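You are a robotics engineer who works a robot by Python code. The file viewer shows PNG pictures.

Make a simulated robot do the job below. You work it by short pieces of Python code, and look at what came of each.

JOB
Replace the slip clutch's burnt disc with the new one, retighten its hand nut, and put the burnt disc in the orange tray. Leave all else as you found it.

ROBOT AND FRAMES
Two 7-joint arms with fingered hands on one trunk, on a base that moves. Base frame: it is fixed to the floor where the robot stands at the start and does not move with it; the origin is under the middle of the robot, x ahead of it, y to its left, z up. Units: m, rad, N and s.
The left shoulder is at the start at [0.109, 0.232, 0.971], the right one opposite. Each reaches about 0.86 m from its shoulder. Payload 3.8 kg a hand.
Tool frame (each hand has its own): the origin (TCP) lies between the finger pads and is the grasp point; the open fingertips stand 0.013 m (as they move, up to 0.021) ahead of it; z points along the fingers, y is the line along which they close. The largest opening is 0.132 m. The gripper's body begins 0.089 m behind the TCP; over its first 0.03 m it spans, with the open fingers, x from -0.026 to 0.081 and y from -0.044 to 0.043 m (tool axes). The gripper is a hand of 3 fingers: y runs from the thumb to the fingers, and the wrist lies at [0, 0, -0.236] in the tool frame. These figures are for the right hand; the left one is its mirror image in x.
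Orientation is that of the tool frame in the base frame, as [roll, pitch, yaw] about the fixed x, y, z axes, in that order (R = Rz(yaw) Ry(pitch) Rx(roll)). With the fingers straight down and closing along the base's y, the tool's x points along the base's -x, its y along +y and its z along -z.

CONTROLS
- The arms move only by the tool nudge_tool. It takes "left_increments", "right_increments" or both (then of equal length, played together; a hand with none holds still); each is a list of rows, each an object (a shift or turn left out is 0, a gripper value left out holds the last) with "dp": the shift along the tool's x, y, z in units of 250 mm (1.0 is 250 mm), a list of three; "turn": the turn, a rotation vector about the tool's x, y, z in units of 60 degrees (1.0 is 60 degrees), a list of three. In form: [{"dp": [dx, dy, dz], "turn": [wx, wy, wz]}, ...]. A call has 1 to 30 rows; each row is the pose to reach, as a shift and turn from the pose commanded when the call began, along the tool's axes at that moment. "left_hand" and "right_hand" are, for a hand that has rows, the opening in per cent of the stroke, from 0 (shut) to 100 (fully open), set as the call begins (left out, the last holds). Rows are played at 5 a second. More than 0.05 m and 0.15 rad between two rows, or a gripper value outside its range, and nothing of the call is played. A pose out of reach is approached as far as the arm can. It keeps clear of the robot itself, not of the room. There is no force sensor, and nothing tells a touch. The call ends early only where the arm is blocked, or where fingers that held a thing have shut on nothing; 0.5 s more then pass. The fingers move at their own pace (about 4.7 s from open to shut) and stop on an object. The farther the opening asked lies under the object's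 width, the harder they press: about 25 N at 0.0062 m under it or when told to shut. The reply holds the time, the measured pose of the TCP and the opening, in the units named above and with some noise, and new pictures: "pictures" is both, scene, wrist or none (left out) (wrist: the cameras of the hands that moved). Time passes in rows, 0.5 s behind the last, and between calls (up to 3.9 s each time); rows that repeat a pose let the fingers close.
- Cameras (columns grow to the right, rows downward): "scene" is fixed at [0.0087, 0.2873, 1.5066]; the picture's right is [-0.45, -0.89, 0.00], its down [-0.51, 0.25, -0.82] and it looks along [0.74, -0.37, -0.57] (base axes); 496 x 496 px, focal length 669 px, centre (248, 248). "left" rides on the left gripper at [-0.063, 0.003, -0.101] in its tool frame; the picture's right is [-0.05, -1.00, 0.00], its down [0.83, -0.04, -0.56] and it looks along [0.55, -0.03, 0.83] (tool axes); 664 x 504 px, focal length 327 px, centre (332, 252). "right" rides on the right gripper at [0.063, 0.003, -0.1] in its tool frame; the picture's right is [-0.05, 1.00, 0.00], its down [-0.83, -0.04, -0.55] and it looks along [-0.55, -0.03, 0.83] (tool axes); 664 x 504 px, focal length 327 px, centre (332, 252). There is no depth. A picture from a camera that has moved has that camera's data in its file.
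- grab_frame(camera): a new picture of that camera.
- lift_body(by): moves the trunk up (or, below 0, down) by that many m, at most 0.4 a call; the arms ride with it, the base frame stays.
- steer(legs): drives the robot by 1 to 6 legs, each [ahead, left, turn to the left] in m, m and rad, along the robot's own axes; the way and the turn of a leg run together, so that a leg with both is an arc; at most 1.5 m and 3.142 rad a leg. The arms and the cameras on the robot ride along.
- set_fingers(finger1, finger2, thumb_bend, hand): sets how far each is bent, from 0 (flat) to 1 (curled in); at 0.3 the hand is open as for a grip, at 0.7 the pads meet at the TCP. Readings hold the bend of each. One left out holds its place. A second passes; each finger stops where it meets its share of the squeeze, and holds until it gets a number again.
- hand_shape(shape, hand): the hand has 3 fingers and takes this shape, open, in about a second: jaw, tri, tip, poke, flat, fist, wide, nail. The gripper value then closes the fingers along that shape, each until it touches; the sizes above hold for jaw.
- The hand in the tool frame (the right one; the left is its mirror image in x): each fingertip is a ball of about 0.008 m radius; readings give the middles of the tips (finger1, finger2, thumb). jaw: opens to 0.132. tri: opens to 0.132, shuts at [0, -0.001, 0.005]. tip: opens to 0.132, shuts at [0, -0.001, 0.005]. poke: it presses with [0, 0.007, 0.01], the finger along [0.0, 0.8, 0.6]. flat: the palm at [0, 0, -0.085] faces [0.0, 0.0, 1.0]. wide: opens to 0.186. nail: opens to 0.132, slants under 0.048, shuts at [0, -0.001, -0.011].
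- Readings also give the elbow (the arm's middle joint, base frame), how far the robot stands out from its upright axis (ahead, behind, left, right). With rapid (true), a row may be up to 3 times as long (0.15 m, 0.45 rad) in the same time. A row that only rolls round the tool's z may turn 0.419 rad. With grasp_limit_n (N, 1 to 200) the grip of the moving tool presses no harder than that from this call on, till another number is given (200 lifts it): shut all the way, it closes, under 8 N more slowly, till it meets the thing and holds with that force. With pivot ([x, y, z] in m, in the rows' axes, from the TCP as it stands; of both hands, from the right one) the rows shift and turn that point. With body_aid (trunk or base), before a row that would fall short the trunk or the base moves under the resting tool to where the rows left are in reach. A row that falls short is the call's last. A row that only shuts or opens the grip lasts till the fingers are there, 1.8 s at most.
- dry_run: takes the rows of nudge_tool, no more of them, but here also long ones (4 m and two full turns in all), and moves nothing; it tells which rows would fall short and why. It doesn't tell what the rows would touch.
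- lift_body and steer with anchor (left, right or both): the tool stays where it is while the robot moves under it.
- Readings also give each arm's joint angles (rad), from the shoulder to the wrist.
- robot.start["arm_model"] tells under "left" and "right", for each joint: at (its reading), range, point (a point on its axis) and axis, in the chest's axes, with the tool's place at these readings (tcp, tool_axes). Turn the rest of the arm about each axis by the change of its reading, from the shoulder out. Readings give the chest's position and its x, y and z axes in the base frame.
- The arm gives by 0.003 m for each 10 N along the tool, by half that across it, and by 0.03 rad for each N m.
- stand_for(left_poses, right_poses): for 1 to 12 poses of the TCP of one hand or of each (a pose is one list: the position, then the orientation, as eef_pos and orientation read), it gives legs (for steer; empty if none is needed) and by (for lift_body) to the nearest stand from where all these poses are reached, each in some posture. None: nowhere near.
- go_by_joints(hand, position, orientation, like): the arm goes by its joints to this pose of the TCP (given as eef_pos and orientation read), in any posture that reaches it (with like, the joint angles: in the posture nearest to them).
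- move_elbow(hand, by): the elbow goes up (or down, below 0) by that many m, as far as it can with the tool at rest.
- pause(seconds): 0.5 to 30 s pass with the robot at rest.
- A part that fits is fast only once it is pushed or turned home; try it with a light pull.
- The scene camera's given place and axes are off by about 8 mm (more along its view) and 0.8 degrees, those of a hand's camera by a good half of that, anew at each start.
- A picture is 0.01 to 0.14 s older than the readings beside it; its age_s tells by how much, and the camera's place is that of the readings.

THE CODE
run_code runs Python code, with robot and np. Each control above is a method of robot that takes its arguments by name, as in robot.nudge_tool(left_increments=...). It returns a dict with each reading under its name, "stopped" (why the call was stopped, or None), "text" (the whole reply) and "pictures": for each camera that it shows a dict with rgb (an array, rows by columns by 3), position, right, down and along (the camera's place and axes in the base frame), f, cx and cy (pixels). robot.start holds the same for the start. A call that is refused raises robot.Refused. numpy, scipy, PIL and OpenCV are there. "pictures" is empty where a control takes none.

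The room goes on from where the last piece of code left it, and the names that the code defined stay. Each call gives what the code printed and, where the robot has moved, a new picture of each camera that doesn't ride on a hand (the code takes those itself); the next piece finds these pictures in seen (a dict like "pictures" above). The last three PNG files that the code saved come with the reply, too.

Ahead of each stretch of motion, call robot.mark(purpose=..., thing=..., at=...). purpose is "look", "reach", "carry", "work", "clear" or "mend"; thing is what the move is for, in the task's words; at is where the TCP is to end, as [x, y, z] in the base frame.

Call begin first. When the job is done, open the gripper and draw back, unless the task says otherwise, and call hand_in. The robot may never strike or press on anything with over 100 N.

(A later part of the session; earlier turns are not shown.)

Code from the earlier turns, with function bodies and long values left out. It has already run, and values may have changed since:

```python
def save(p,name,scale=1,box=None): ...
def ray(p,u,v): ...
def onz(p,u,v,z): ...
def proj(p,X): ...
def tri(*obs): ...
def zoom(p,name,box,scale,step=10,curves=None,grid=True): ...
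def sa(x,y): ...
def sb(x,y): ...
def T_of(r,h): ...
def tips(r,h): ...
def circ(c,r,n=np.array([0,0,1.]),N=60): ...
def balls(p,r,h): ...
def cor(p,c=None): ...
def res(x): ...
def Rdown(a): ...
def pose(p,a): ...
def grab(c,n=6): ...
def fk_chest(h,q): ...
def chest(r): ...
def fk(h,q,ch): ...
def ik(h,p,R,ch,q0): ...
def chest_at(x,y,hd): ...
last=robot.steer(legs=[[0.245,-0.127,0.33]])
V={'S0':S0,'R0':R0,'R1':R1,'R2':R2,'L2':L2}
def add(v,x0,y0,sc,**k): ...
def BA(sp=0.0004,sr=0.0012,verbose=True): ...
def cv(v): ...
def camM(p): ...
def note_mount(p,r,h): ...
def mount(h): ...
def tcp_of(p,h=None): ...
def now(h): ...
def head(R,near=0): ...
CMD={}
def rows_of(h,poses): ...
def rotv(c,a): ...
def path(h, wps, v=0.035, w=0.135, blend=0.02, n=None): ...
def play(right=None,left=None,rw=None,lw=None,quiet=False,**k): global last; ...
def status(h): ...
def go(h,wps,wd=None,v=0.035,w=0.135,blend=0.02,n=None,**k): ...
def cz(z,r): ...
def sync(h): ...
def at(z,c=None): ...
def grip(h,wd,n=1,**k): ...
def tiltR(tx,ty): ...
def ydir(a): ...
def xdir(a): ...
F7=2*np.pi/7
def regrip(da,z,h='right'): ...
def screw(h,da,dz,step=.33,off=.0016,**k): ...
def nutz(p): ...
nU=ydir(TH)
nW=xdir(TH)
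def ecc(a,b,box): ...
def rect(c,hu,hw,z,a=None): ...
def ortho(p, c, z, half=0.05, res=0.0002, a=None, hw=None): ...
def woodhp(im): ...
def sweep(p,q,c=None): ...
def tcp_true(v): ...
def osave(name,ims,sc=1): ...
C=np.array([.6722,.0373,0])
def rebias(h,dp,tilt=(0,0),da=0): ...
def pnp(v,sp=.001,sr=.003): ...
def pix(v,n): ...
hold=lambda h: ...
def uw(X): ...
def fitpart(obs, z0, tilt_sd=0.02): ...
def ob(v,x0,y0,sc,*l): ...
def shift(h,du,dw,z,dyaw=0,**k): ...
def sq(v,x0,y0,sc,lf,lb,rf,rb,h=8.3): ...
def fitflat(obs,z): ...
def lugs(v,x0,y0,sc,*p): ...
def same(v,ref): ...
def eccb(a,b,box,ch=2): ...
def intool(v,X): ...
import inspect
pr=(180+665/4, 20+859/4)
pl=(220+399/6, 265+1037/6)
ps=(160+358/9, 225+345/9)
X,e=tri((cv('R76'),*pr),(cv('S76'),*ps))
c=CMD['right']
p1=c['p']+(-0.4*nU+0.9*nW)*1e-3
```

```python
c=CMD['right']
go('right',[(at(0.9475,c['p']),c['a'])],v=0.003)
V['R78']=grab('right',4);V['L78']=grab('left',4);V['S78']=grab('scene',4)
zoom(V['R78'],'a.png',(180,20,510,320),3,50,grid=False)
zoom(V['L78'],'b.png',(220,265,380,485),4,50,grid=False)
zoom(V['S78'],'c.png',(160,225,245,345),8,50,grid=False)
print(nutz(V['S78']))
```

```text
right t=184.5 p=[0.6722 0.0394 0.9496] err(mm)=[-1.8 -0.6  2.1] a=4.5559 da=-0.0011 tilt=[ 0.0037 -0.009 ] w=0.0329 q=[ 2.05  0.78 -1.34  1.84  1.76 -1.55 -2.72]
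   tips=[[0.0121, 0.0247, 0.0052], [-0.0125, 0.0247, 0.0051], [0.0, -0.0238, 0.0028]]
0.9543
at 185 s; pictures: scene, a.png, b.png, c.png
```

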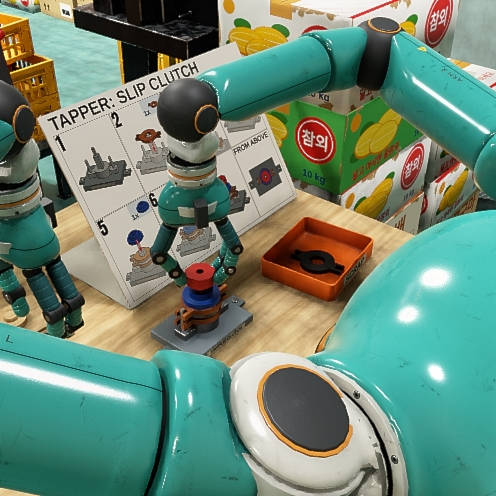

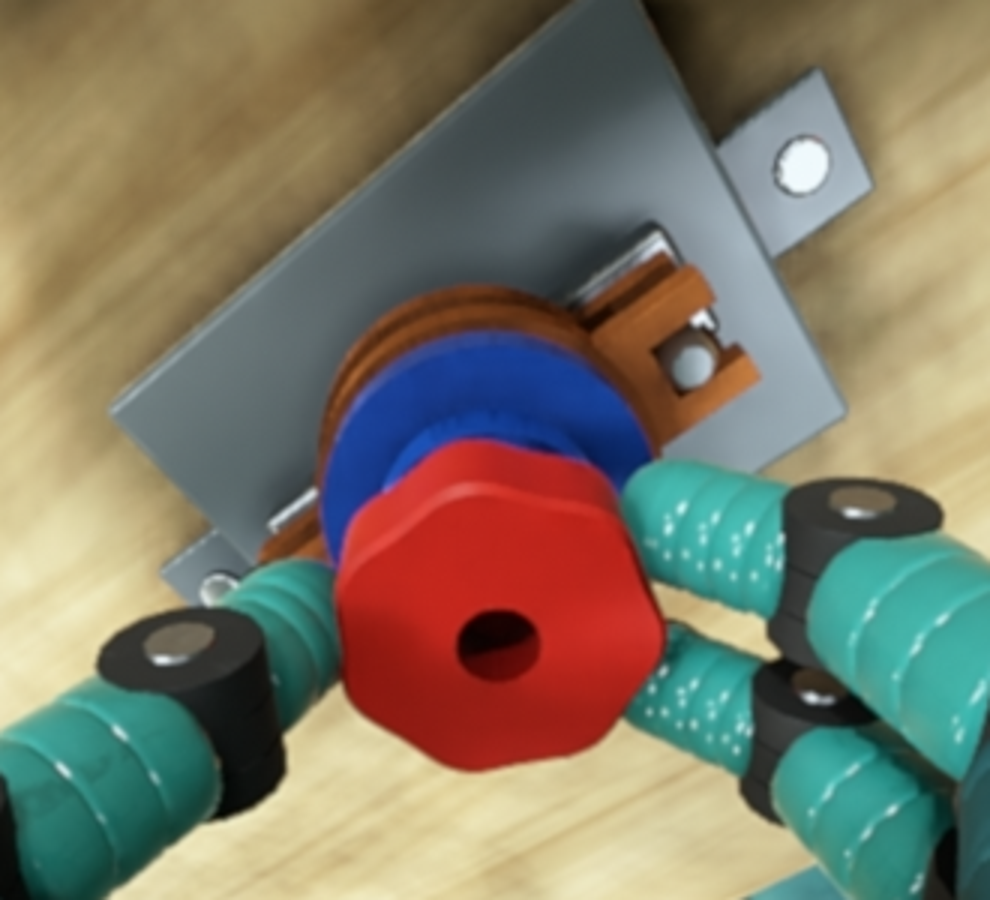

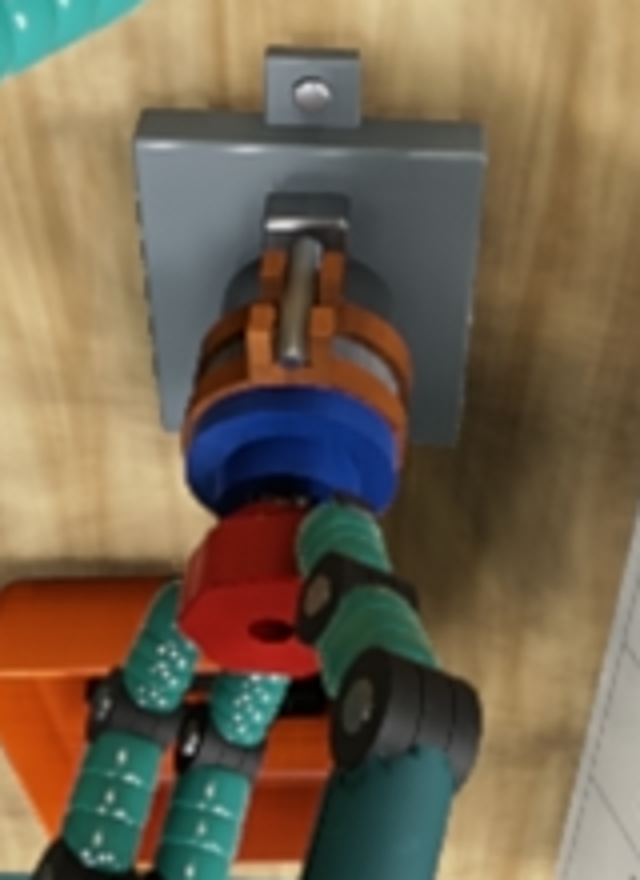

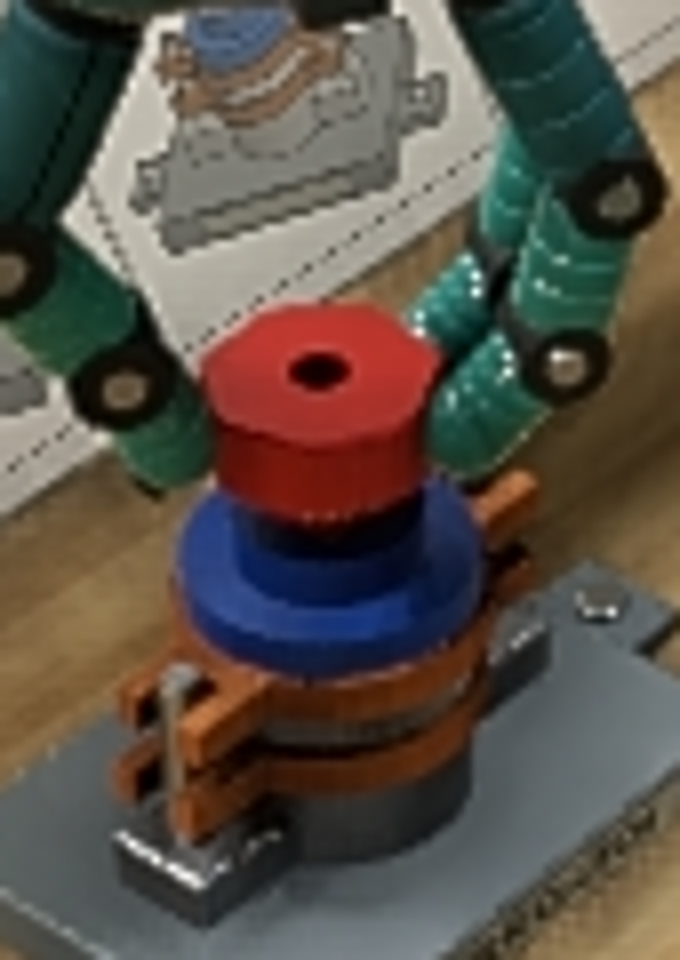

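```python
robot.mark(purpose='work',thing='hand nut',at=[float(C[0]),float(C[1]),0.945])
screw('right',-6*F7,-0.002,off=0.0024,step=.3)
V['R79']=grab('right',4);V['L79']=grab('left',4);V['S79']=grab('scene',4)
zoom(V['R79'],'a.png',(180,20,510,320),3,50,grid=False)
zoom(V['L79'],'b.png',(220,265,380,485),4,50,grid=False)
zoom(V['S79'],'c.png',(160,225,245,345),8,50,grid=False)
try: print(nutz(V['S79']))
except Exception as ex: print(ex)
```

```text
right t=188.8 p=[0.6707 0.0394 0.948 ] err(mm)=[0.1 0.3 2.5] a=-0.8319 da=-0.0033 tilt=[ 0.0053 -0.0024] w=0.0334 q=[ 2.44  0.78 -1.83  1.85  2.03 -1.17  2.55]
   tips=[[0.0121, 0.0247, 0.0052], [-0.0125, 0.0247, 0.0051], [0.0, -0.0238, 0.0028]]
0.9535
at 189 s; pictures: scene, a.png, b.png, c.png
```

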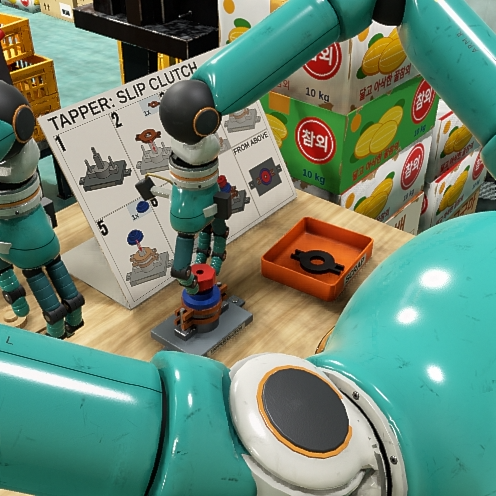

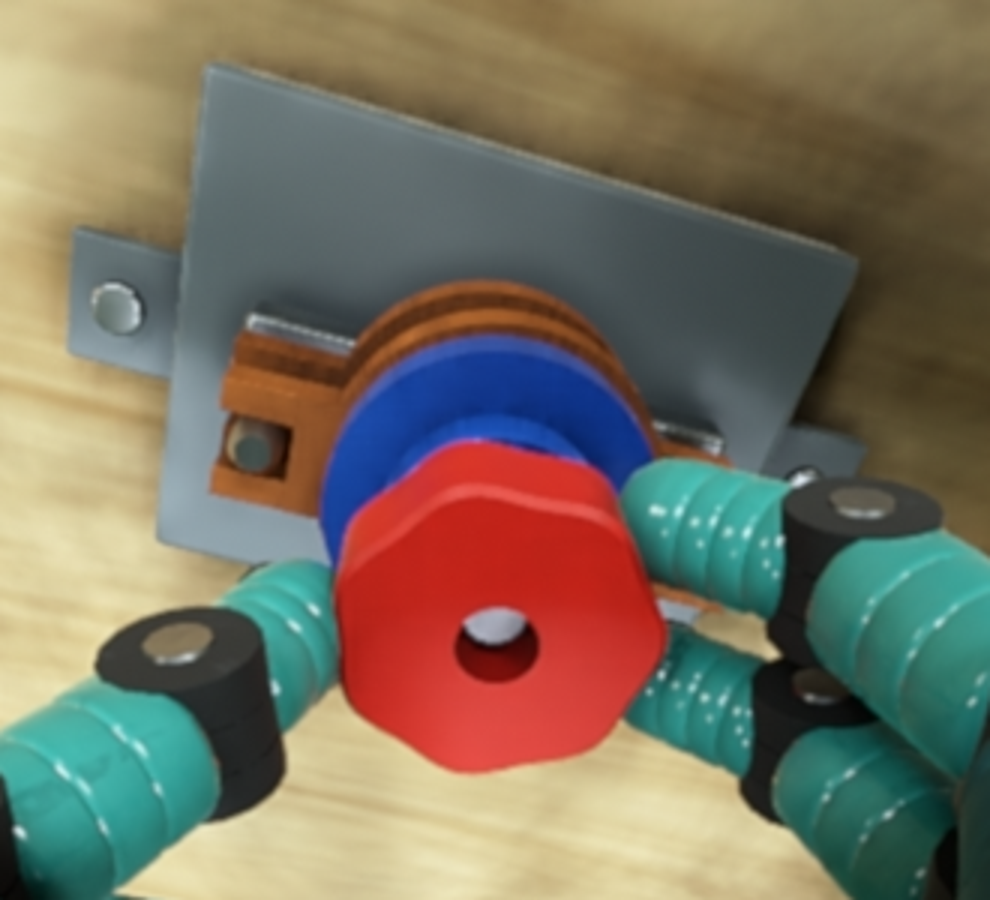

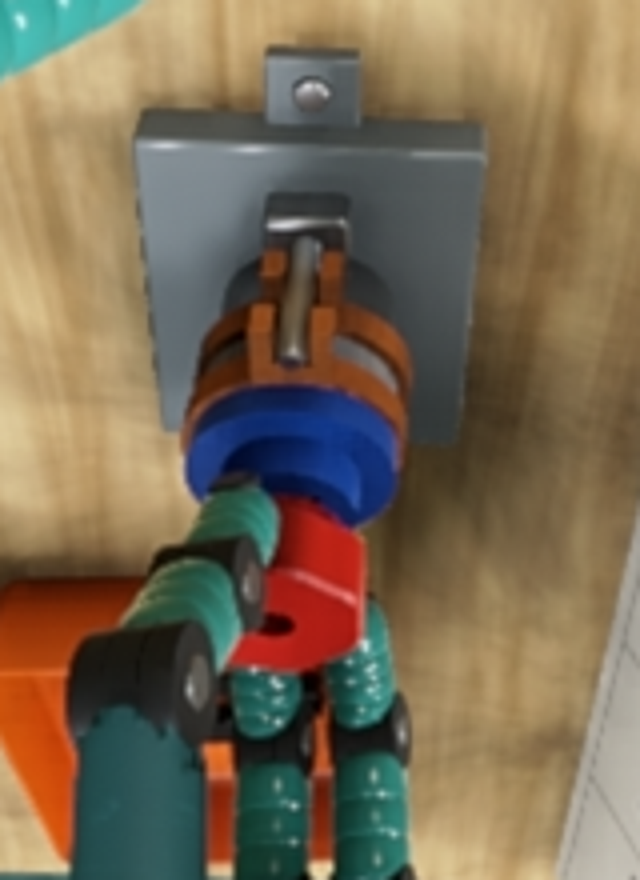

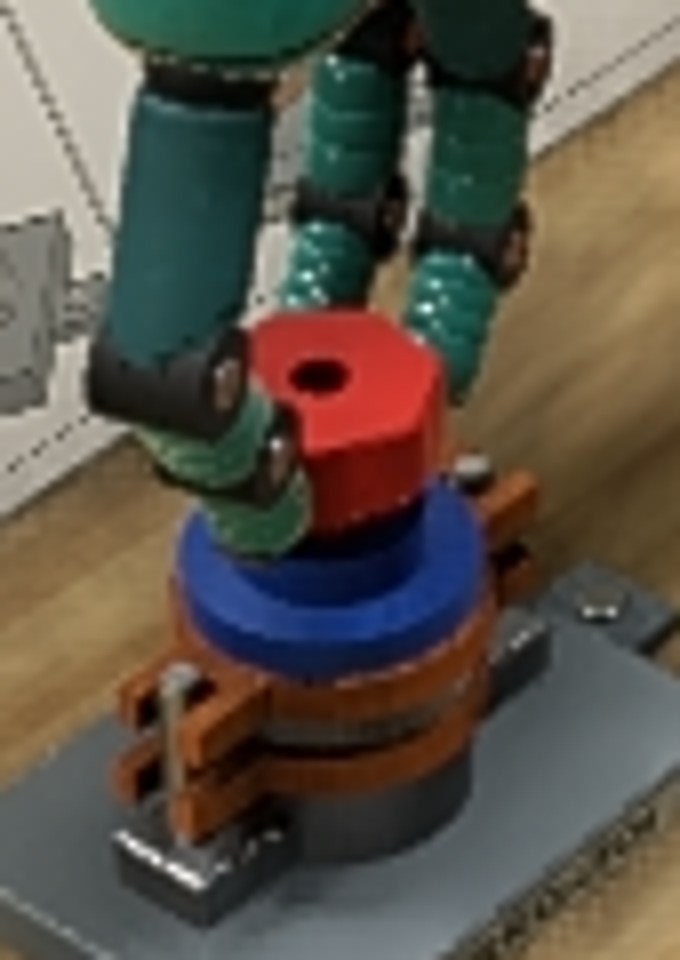

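```python
regrip(6*F7,0.9485)
print('before',nutz(grab('scene',4)))
screw('right',-6*F7,-0.0018,off=0.002)
V['R80']=grab('right',4);V['L80']=grab('left',4);V['S80']=grab('scene',4)
zoom(V['R80'],'a.png',(180,20,510,320),3,50,grid=False)
zoom(V['S80'],'c.png',(160,225,245,345),8,50,grid=False)
try: print(nutz(V['S80']))
except Exception as ex: print(ex)
```

```text
right t=193.3 p=[0.6711 0.0383 0.9483] err(mm)=[-1.3 -0.6 -0.2] a=4.5535 da=-0.0035 tilt=[ 0.0052 -0.0052] w=0.0511 q=[ 2.04  0.78 -1.32  1.85  1.75 -1.56 -2.71]
   tips=[[0.0118, 0.0337, 0.0053], [-0.0117, 0.0336, 0.0054], [-0.0005, -0.0341, 0.0034]]
right t=194.8 p=[0.6718 0.0419 0.9474] err(mm)=[-0.7  3.  -1.1] a=4.5524 da=-0.0046 tilt=[ 0.0043 -0.0079] w=0.0324 q=[ 2.03  0.78 -1.32  1.85  1.75 -1.56 -2.71]
   tips=[[0.0122, 0.0255, 0.0058], [-0.0124, 0.0237, 0.0047], [0.0003, -0.024, 0.0043]]
before 0.953
right t=198.8 p=[0.6704 0.0376 0.9463] err(mm)=[-0.4 -1.2 -0.4] a=-0.8332 da=-0.0046 tilt=[ 0.0061 -0.0077] w=0.0319 q=[ 2.41  0.78 -1.81  1.85  2.01 -1.18  2.57]
   tips=[[0.0122, 0.0255, 0.0058], [-0.0124, 0.0237, 0.0047], [0.0003, -0.024, 0.0043]]
0.9522
at 199 s; pictures: scene, a.png, c.png
```

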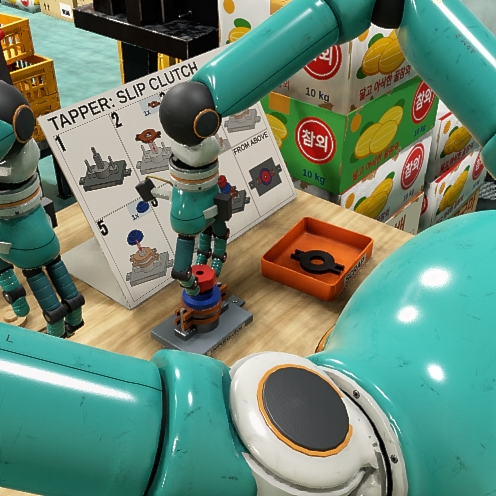

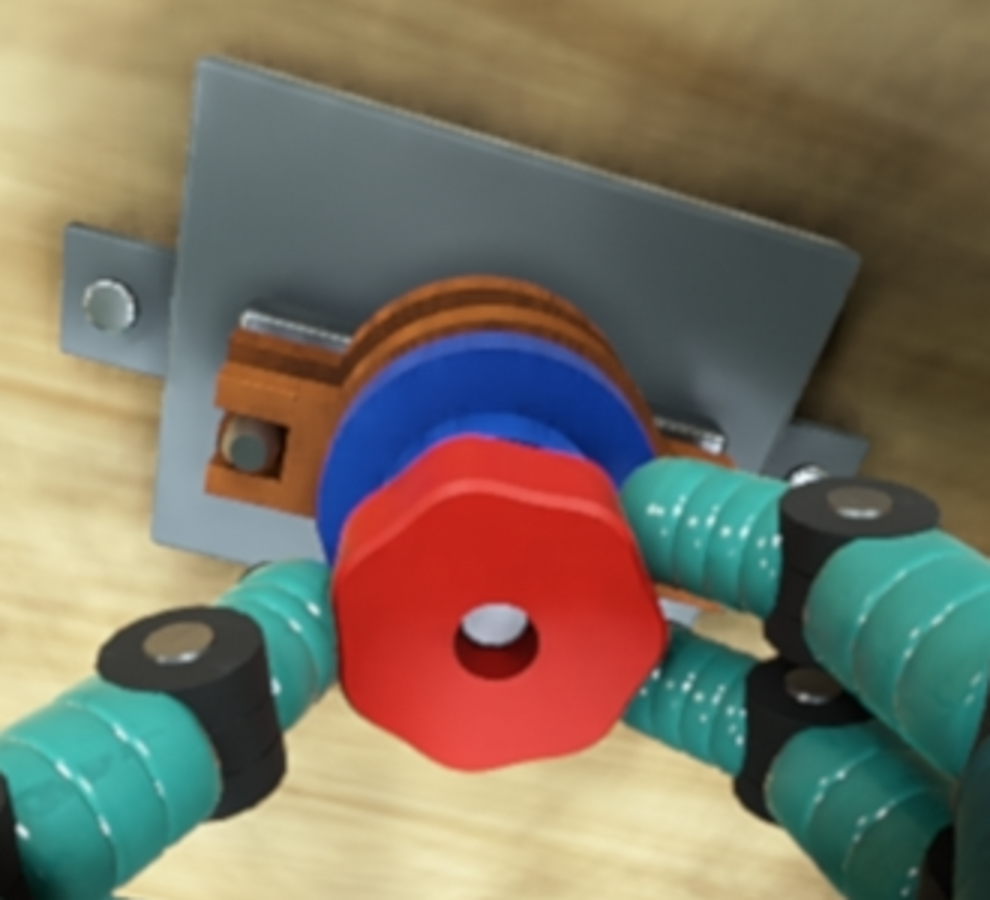

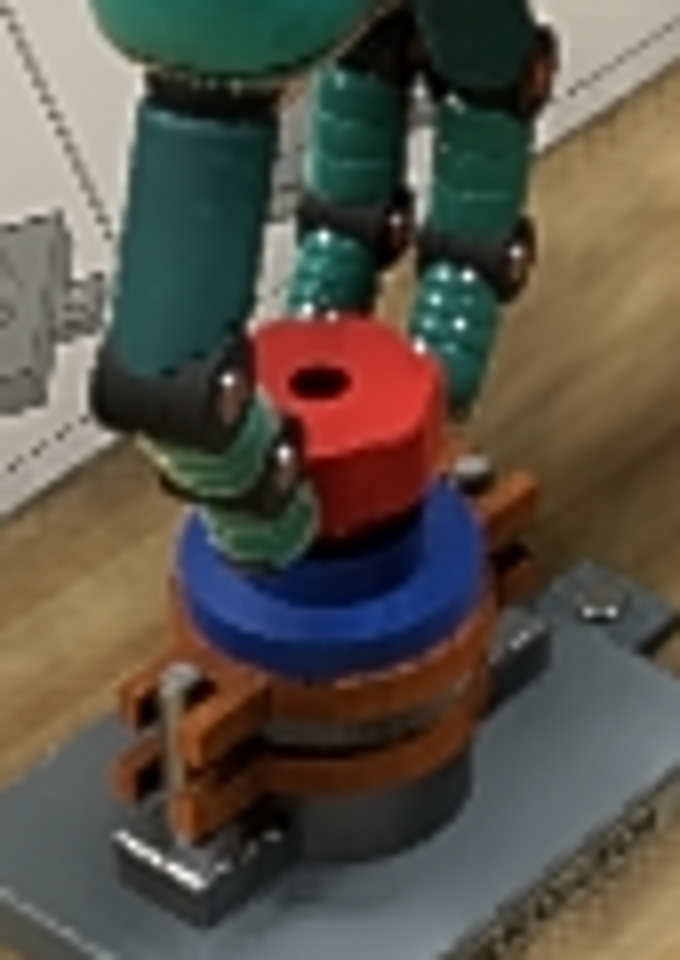

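```python
for z in (0.9472,0.9459):
    regrip(6*F7,z)
    zz=nutz(grab('scene',4));print('before',zz)
    if zz<0.9495: break
    screw('right',-6*F7,-0.0016,off=0.002)
V['R81']=grab('right',4);V['L81']=grab('left',4);V['S81']=grab('scene',4)
zoom(V['R81'],'a.png',(180,20,510,320),3,50,grid=False)
zoom(V['L81'],'b.png',(220,265,380,485),4,50,grid=False)
zoom(V['S81'],'c.png',(160,225,245,345),8,50,grid=False)
try: print(nutz(V['S81']))
except Exception as ex: print(ex)
```

```text
right t=203.7 p=[0.673  0.0376 0.9482] err(mm)=[ 0.6 -1.3  1. ] a=4.5575 da=0.0005 tilt=[ 0.0027 -0.0019] w=0.051 q=[ 2.02  0.79 -1.31  1.85  1.75 -1.56 -2.71]
   tips=[[0.0117, 0.0346, 0.0054], [-0.0119, 0.0341, 0.0059], [0.0001, -0.0336, 0.0037]]
right t=205.1 p=[0.672  0.0394 0.9479] err(mm)=[-0.5  0.5  0.7] a=4.5497 da=-0.0073 tilt=[ 0.0019 -0.0032] w=0.0335 q=[ 2.03  0.78 -1.31  1.85  1.75 -1.56 -2.71]
   tips=[[0.0121, 0.0235, 0.0047], [-0.012, 0.024, 0.0048], [-0.0002, -0.0257, 0.004]]
before 0.9518
right t=209.1 p=[0.6712 0.0383 0.947 ] err(mm)=[ 0.4 -0.5  1.4] a=-0.8345 da=-0.0059 tilt=[ 0.0045 -0.0065] w=0.0328 q=[ 2.41  0.79 -1.81  1.86  2.01 -1.19  2.57]
   tips=[[0.0121, 0.0235, 0.0047], [-0.012, 0.024, 0.0048], [-0.0002, -0.0257, 0.004]]
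right t=214.1 p=[0.6715 0.0399 0.9475] err(mm)=[-0.9  1.1  1.6] a=4.5589 da=0.0019 tilt=[ 0.0002 -0.0031] w=0.0511 q=[ 2.02  0.78 -1.31  1.85  1.74 -1.56 -2.71]
   tips=[[0.0125, 0.0331, 0.0052], [-0.0127, 0.0346, 0.0058], [-0.0006, -0.0341, 0.0045]]
right t=215.5 p=[0.67   0.0393 0.9449] err(mm)=[-2.5  0.5 -1. ] a=4.5544 da=-0.0026 tilt=[ 0.0001 -0.0029] w=0.0347 q=[ 2.01  0.78 -1.31  1.85  1.74 -1.56 -2.71]
   tips=[[0.0117, 0.0251, 0.0048], [-0.0121, 0.0238, 0.0048], [0.0008, -0.0241, 0.0032]]
before 0.9505
right t=219.5 p=[0.6706 0.0393 0.9443] err(mm)=[-0.2  0.5  0. ] a=-0.8317 da=-0.0031 tilt=[ 0.0001 -0.0054] w=0.0347 q=[ 2.38  0.79 -1.78  1.86  1.99 -1.21  2.57]
   tips=[[0.0117, 0.0251, 0.0048], [-0.0121, 0.0238, 0.0048], [0.0008, -0.0241, 0.0032]]
0.9494
at 219 s; pictures: scene, a.png, b.png, c.png
```

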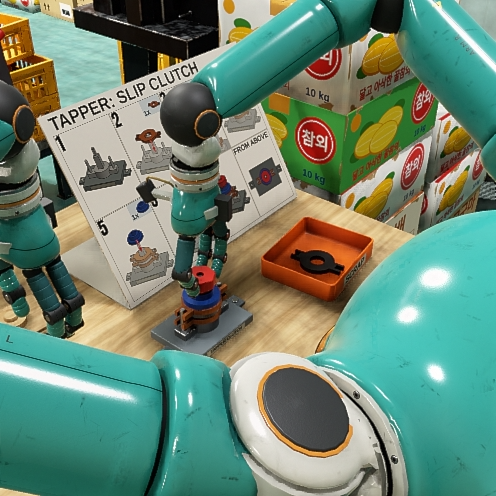

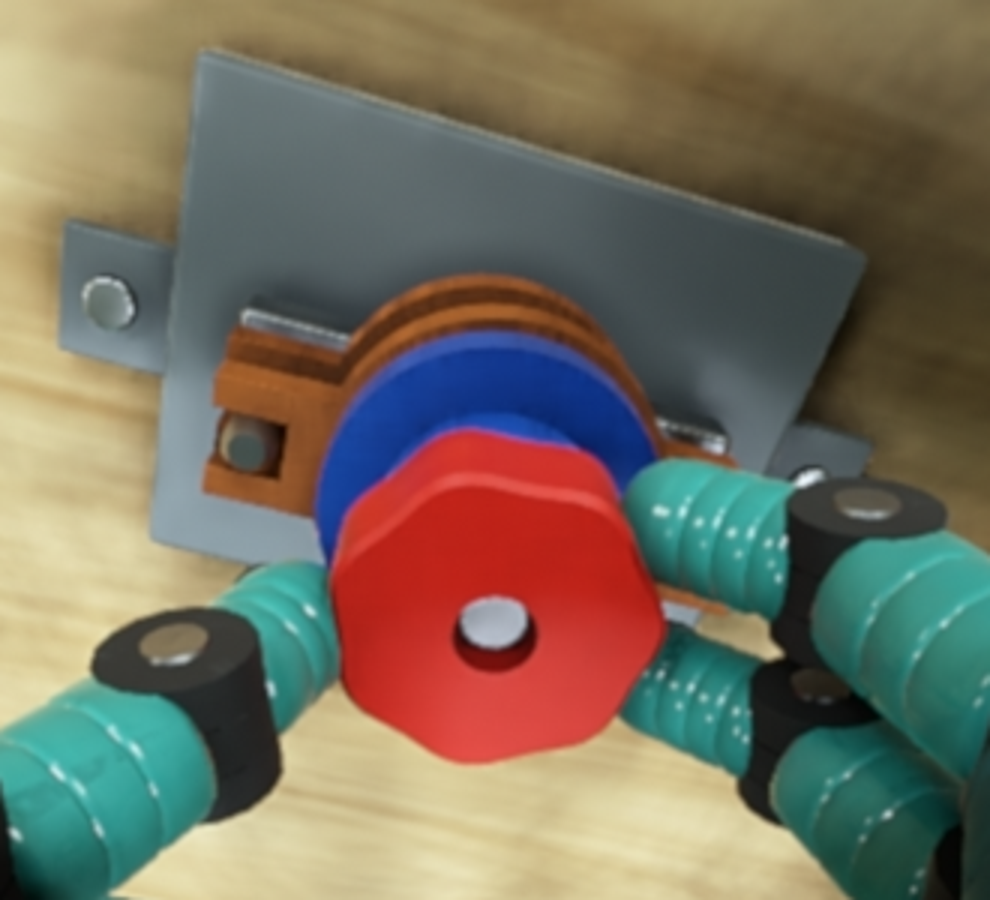

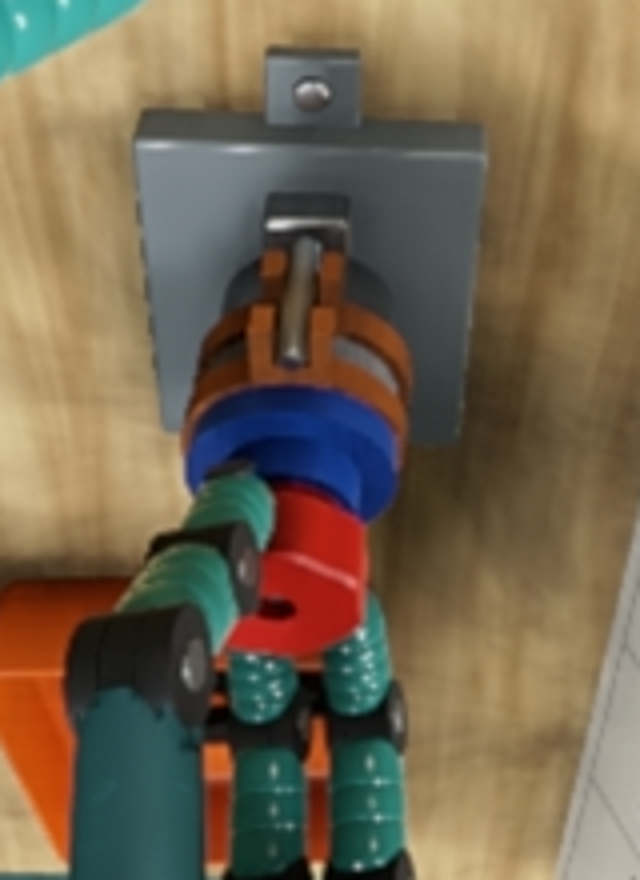

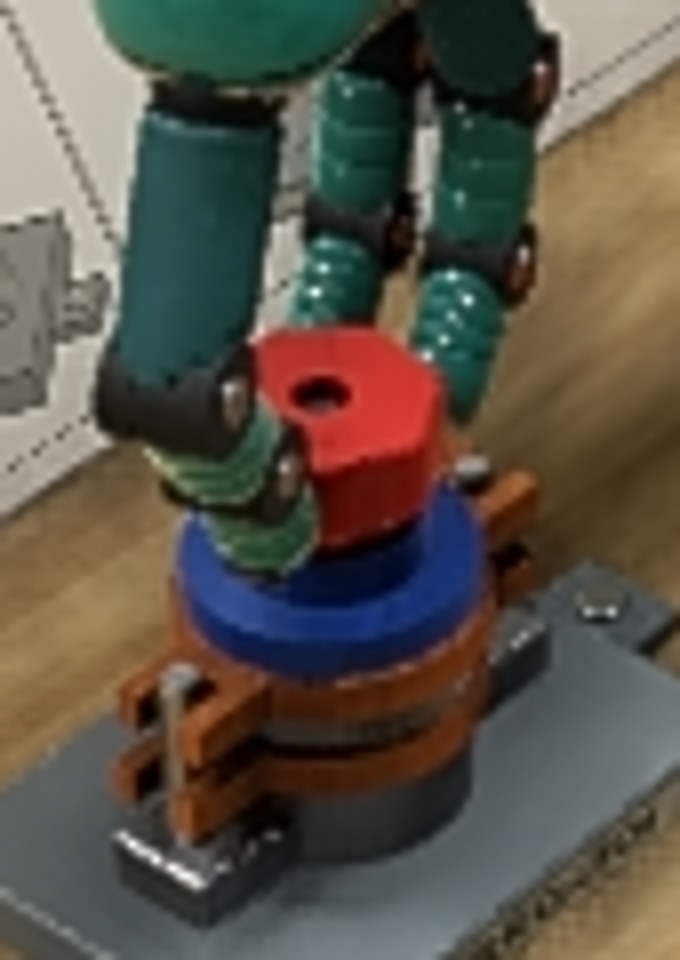

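```python
regrip(6*F7,0.9445)
V['R82']=grab('right',4)
print('before',nutz(grab('scene',4)))
screw('right',-4*F7,-0.001,off=0.002,step=.3)
V['R83']=grab('right',4);V['L83']=grab('left',4);V['S83']=grab('scene',4)
zoom(V['R82'],'b.png',(180,20,510,320),3,50,grid=False)
zoom(V['R83'],'a.png',(180,20,510,320),3,50,grid=False)
zoom(V['S83'],'c.png',(160,225,245,345),8,50,grid=False)
try: print(nutz(V['S83']))
except Exception as ex: print(ex)
```

```text
right t=224.5 p=[0.6719 0.0389 0.9451] err(mm)=[-0.6  0.   0.6] a=4.5580 da=0.0010 tilt=[ 0.0063 -0.0051] w=0.0503 q=[ 2.01  0.78 -1.31  1.85  1.74 -1.57 -2.71]
   tips=[[0.0123, 0.0328, 0.0056], [-0.0119, 0.0328, 0.0049], [-0.0004, -0.0351, 0.0038]]
right t=226.0 p=[0.6718 0.0389 0.9446] err(mm)=[-0.7  0.1  0.1] a=4.5547 da=-0.0023 tilt=[ 0.0058 -0.0059] w=0.0319 q=[ 2.01  0.78 -1.31  1.85  1.74 -1.57 -2.71]
   tips=[[0.0116, 0.0248, 0.0047], [-0.0115, 0.0242, 0.0052], [0.0, -0.0239, 0.004]]
before 0.949
right t=229.3 p=[0.6716 0.0351 0.9433] err(mm)=[ 0.5 -0.5 -0.2] a=0.9592 da=-0.0074 tilt=[ 0.0005 -0.0026] w=0.0322 q=[ 2.22  0.82 -1.58  1.86  1.88 -1.35  0.84]
   tips=[[0.0116, 0.0248, 0.0047], [-0.0115, 0.0242, 0.0052], [0.0, -0.0239, 0.004]]
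0.9481
at 229 s; pictures: scene, b.png, a.png, c.png
```

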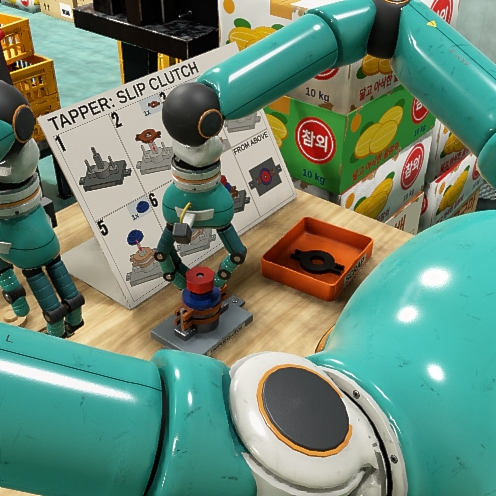

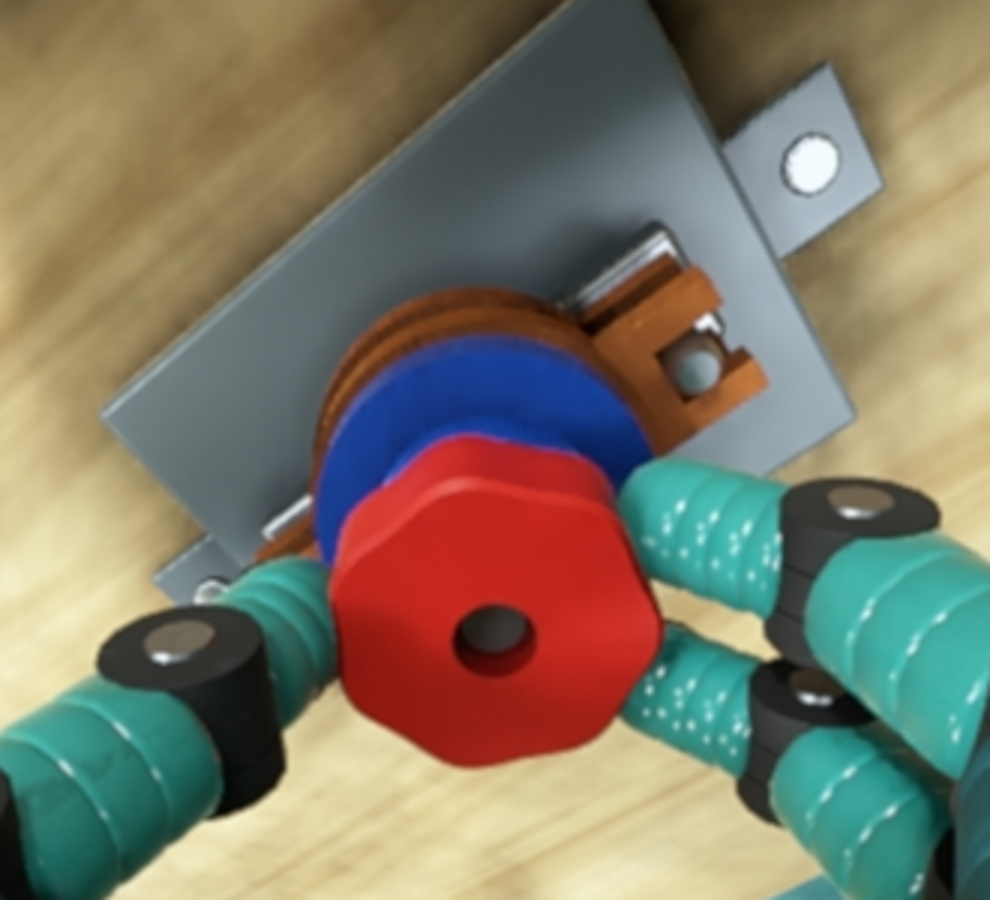

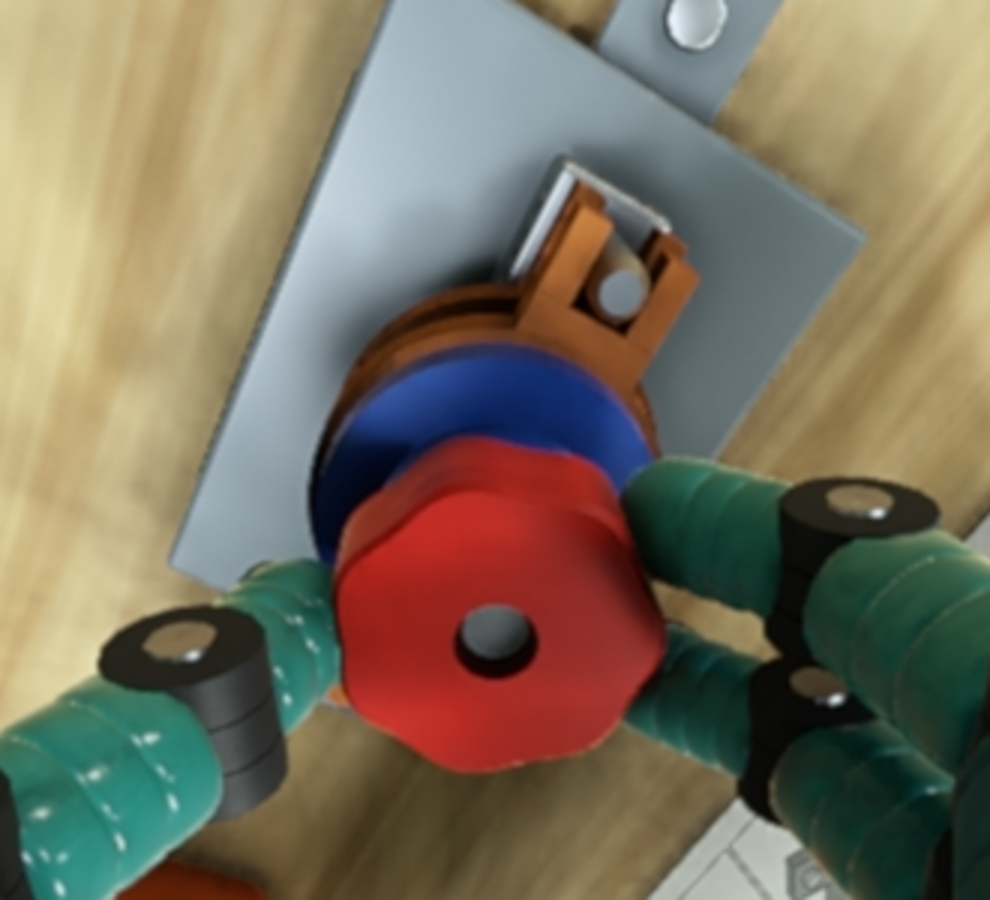

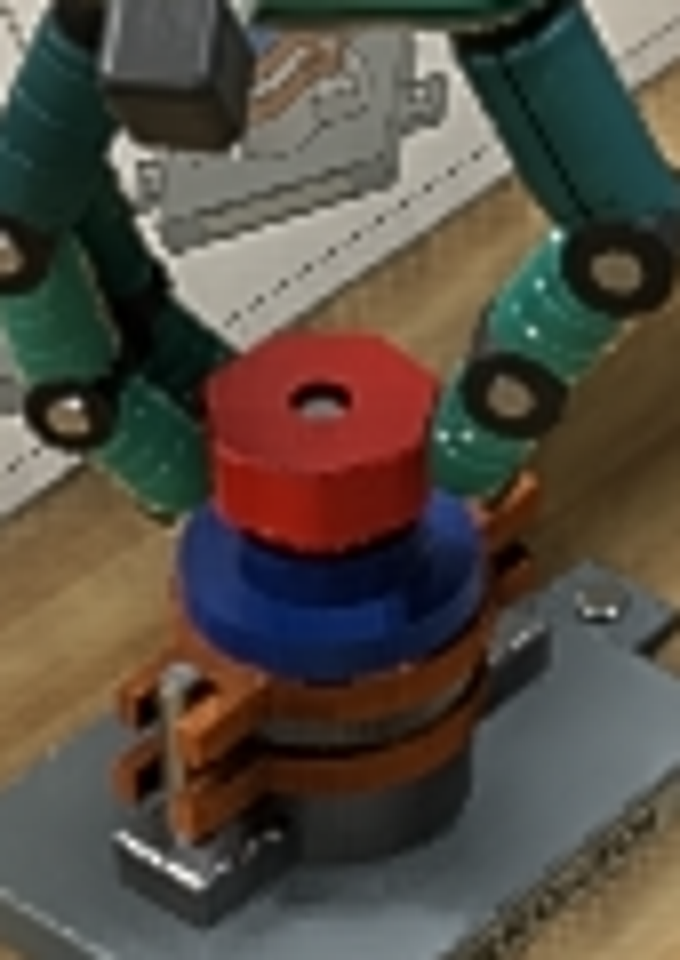

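```python
screw('right',-F7,-0.0002,off=0.002,step=.16)
V['R84']=grab('right',4);V['S84']=grab('scene',4)
zoom(V['R84'],'a.png',(180,20,510,320),3,50,grid=False)
zoom(V['S84'],'c.png',(160,225,245,345),8,50,grid=False)
try: print(nutz(V['S84']))
except Exception as ex: print(ex)
```

```text
right t=231.4 p=[0.6705 0.0378 0.9444] err(mm)=[0.3 0.7 1.1] a=0.0713 da=0.0023 tilt=[ 0.0047 -0.0026] w=0.0322 q=[ 2.29  0.81 -1.66  1.87  1.92 -1.29  1.71]
   tips=[[0.0116, 0.0248, 0.0047], [-0.0115, 0.0242, 0.0052], [0.0, -0.0239, 0.004]]
0.9481
at 231 s; pictures: scene, a.png, c.png
```

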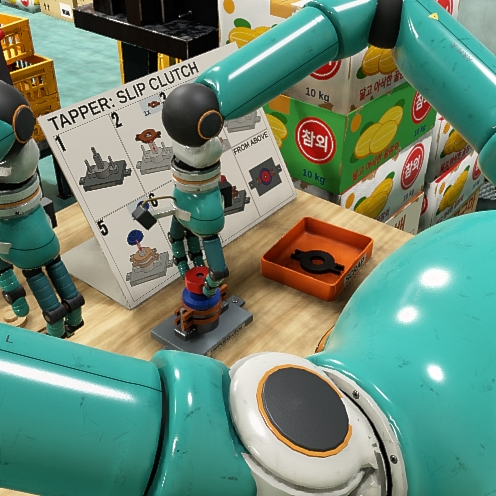

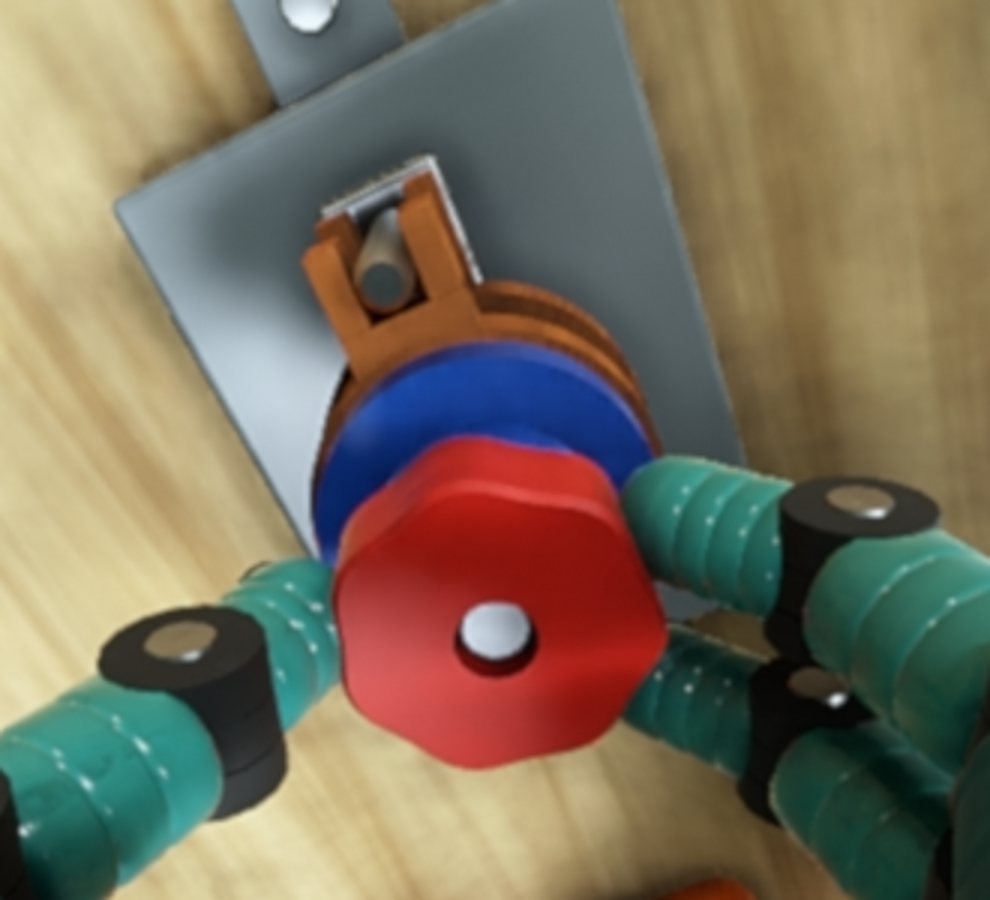

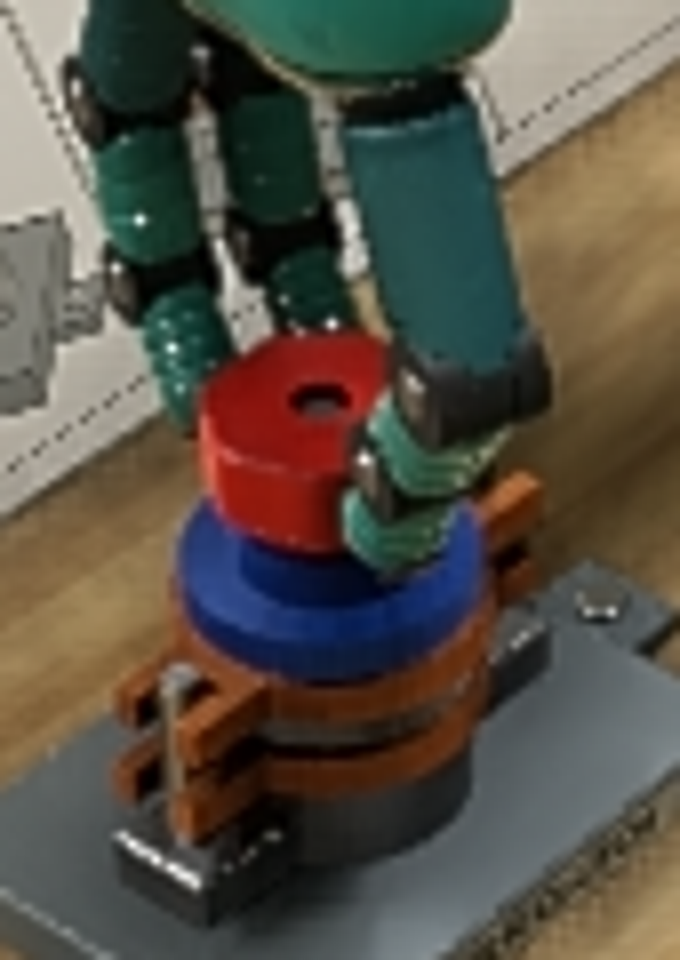

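```python
from PIL import Image
def crop(p,box,s): 
    return Image.fromarray(np.asarray(p['rgb']).astype(np.uint8)).crop(box).resize(((box[2]-box[0])*s,(box[3]-box[1])*s),Image.BICUBIC)
box=(145,250,265,365)
A=crop(V['S83'],box,5);B=crop(V['S84'],box,5)
D=Image.fromarray(np.clip(128+2*(np.asarray(B).astype(int)-np.asarray(A).astype(int)),0,255).astype(np.uint8))
W=Image.new('RGB',(A.width*3,A.height));[W.paste(x,(i*A.width,0)) for i,x in enumerate((A,B,D))];W.save('a.png')
print(list(V.keys()))
print(last['text'])
```

```text
['S0', 'R0', 'R1', 'R2', 'L2', 'R3', 'S3', 'R4', 'S4', 'L4', 'R5', 'R6', 'S6', 'L6', 'R7', 'S7', 'L7', 'R8', 'S8', 'L8', 'R9', 'R10', 'S10', 'R11', 'S11', 'R12', 'S12', 'R13', 'S13', 'L13', 'R14', 'R15', 'L15', 'R16', 'R17', 'R18', 'S18', 'R19', 'S19', 'L19', 'R20', 'R21', 'S21', 'R22', 'R23', 'R24', 'R25', 'L25', 'S25', 'R26', 'R27', 'S27', 'L27', 'R28', 'R29', 'L29', 'R30', 'R31', 'L31', 'S31', 'R32', 'R33', 'S33', 'R34', 'R35', 'R36', 'L36', 'R37', 'R38', 'L38', 'S1', 'R39', 'L39', 'L40', 'R40', 'L41', 'R41', 'L42', 'R42', 'S42', 'L43', 'R43', 'S43', 'L44', 'R44', 'S44', 'L45', 'R45', 'L46', 'R46', 'L47', 'R47', 'L48', 'R48', 'S48', 'L49', 'L50', 'L51', 'R51', 'L52', 'R52', 'S52', 'L53', 'R53', 'S53', 'L54', 'R54', 'L55', 'R55', 'L56', 'L57', 'R57', 'S57', 'L58', 'R58', 'L59', 'R59', 'L60', 'L61', 'R61', 'S61', 'L62', 'R62', 'L63', 'R63', 'L65', 'L66', 'L67', 'R67', 'L68', 'R68', 'L69', 'L70', 'R70', 'S70', 'L71', 'R71', 'S71', 'L72', 'R72', 'R73', 'L73', 'S73', 'R74', 'R75', 'L75', 'S75', 'R76', 'L76', 'S76', 'R77', 'L77', 'S77', 'R78', 'L78', 'S78', 'R79', 'L79', 'S79', 'R80', 'L80', 'S80', 'R81', 'L81', 'S81', 'R82', 'R83', 'L83', 'S83', 'R84', 'S84']
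clock: 231.4
left_eef_pos: [0.6021, 0.2569, 1.0101]
left_orientation: [3.141, -0.005, -1.135]
left_width: 0.0501
left_shape: jaw
left_bend: [0.55, 0.55, 0.55]
left_fingertips: [[-0.0113, 0.0326, 0.0049], [0.0118, 0.0323, 0.0057], [0.0004, -0.034, 0.0043]]
left_joint angles: [2.295, 1.388, -1.627, 2.018, -1.168, 1.484, 1.161]
left_elbow: [0.3614, 0.4362, 1.2573]
right_eef_pos: [0.6711, 0.0371, 0.9437]
right_orientation: [3.136, 0.003, 1.642]
right_width: 0.0322
right_shape: jaw
right_bend: [0.6, 0.6, 0.61]
right_fingertips: [[0.0116, 0.0248, 0.0047], [-0.0115, 0.0242, 0.0052], [0.0, -0.0239, 0.004]]
right_joint angles: [2.286, 0.81, -1.658, 1.866, 1.915, -1.29, 1.714]
right_elbow: [0.7019, -0.2523, 1.2515]
right joints allow a turn about the tool's z of: [1.92, -4.712]
trunk travel left (down, up): [-0.413, 0.068]
robot x, y, heading: [0.2608, -0.0889, 0.333]
stands out: [0.508, 0.28, 0.531, 0.365]
chest position: [0.2846, -0.076, 1.1144]
chest axes: [[0.8755, 0.3057, -0.3743], [-0.3296, 0.9441, 0.0001], [0.3534, 0.1233, 0.9273]]
at 231 s; pictures: a.png
```

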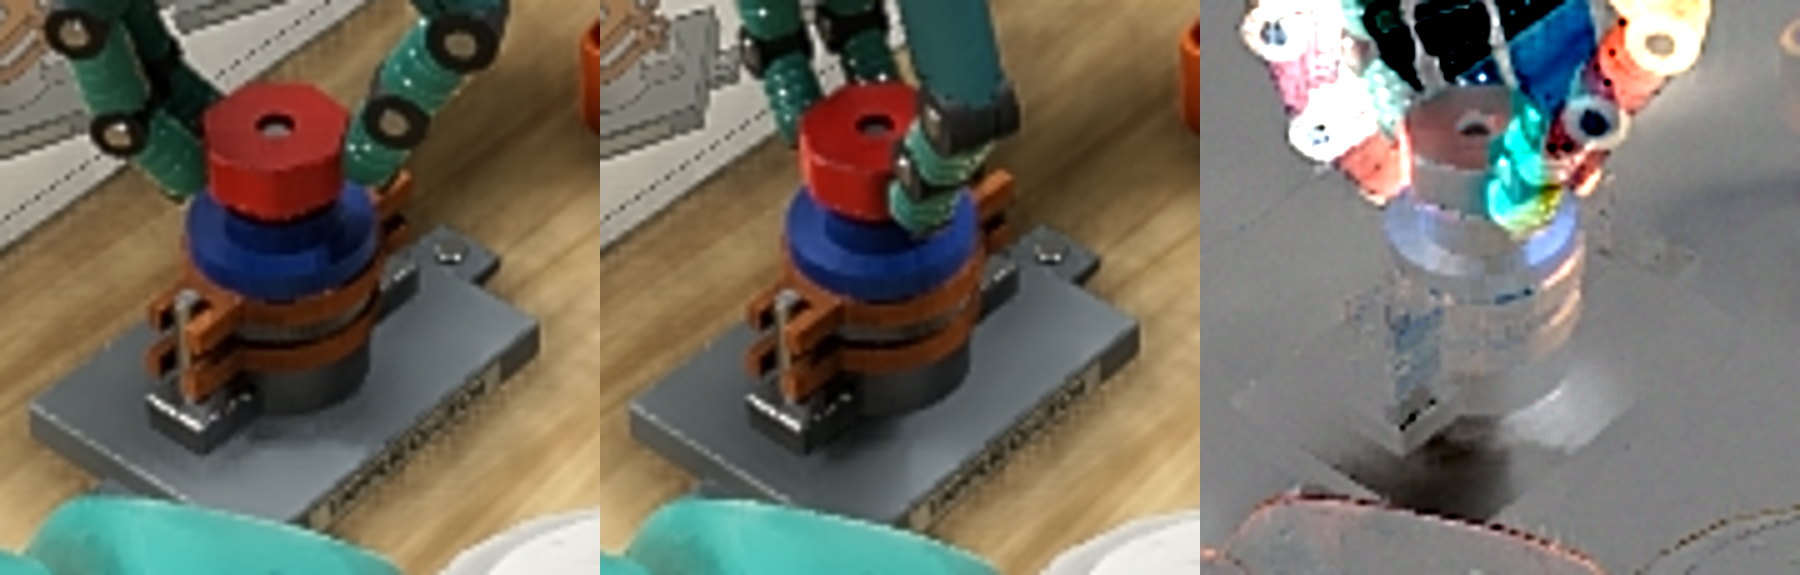

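```python
from scipy.spatial.transform import Rotation as Rot
def lag(n=16,h='right'):
    v=[]
    for i in range(n):
        r=robot.grab_frame(camera=h)
        if h+'_orientation' not in r: print(r.keys());return
        R=Rot.from_euler('xyz',r[h+'_orientation']).as_matrix()
        a=np.arctan2(R[1,1],R[0,1]);v.append((a-CMD[h]['a']+np.pi)%(2*np.pi)-np.pi)
    return np.mean(v),np.std(v)
print(lag())
screw('right',-0.3,-0.0001,off=0.002,step=.1)
print(lag())
V['R85']=grab('right',4);V['S85']=grab('scene',4)
zoom(V['R85'],'a.png',(180,20,510,320),3,50,grid=False)
zoom(V['S85'],'c.png',(160,225,245,345),8,50,grid=False)
```

```text
dict_keys(['stopped', 'text', 'taken', 'pictures'])
None
right t=232.6 p=[0.6694 0.0367 0.9442] err(mm)=[-0.8 -1.   1. ] a=-0.2179 da=0.0131 tilt=[ 0.0038 -0.0038] w=0.0322 q=[ 2.31  0.8  -1.69  1.86  1.93 -1.27  2.  ]
   tips=[[0.0116, 0.0248, 0.0047], [-0.0115, 0.0242, 0.0052], [0.0, -0.0239, 0.004]]
dict_keys(['stopped', 'text', 'taken', 'pictures'])
None
at 233 s; pictures: scene, a.png, c.png
```

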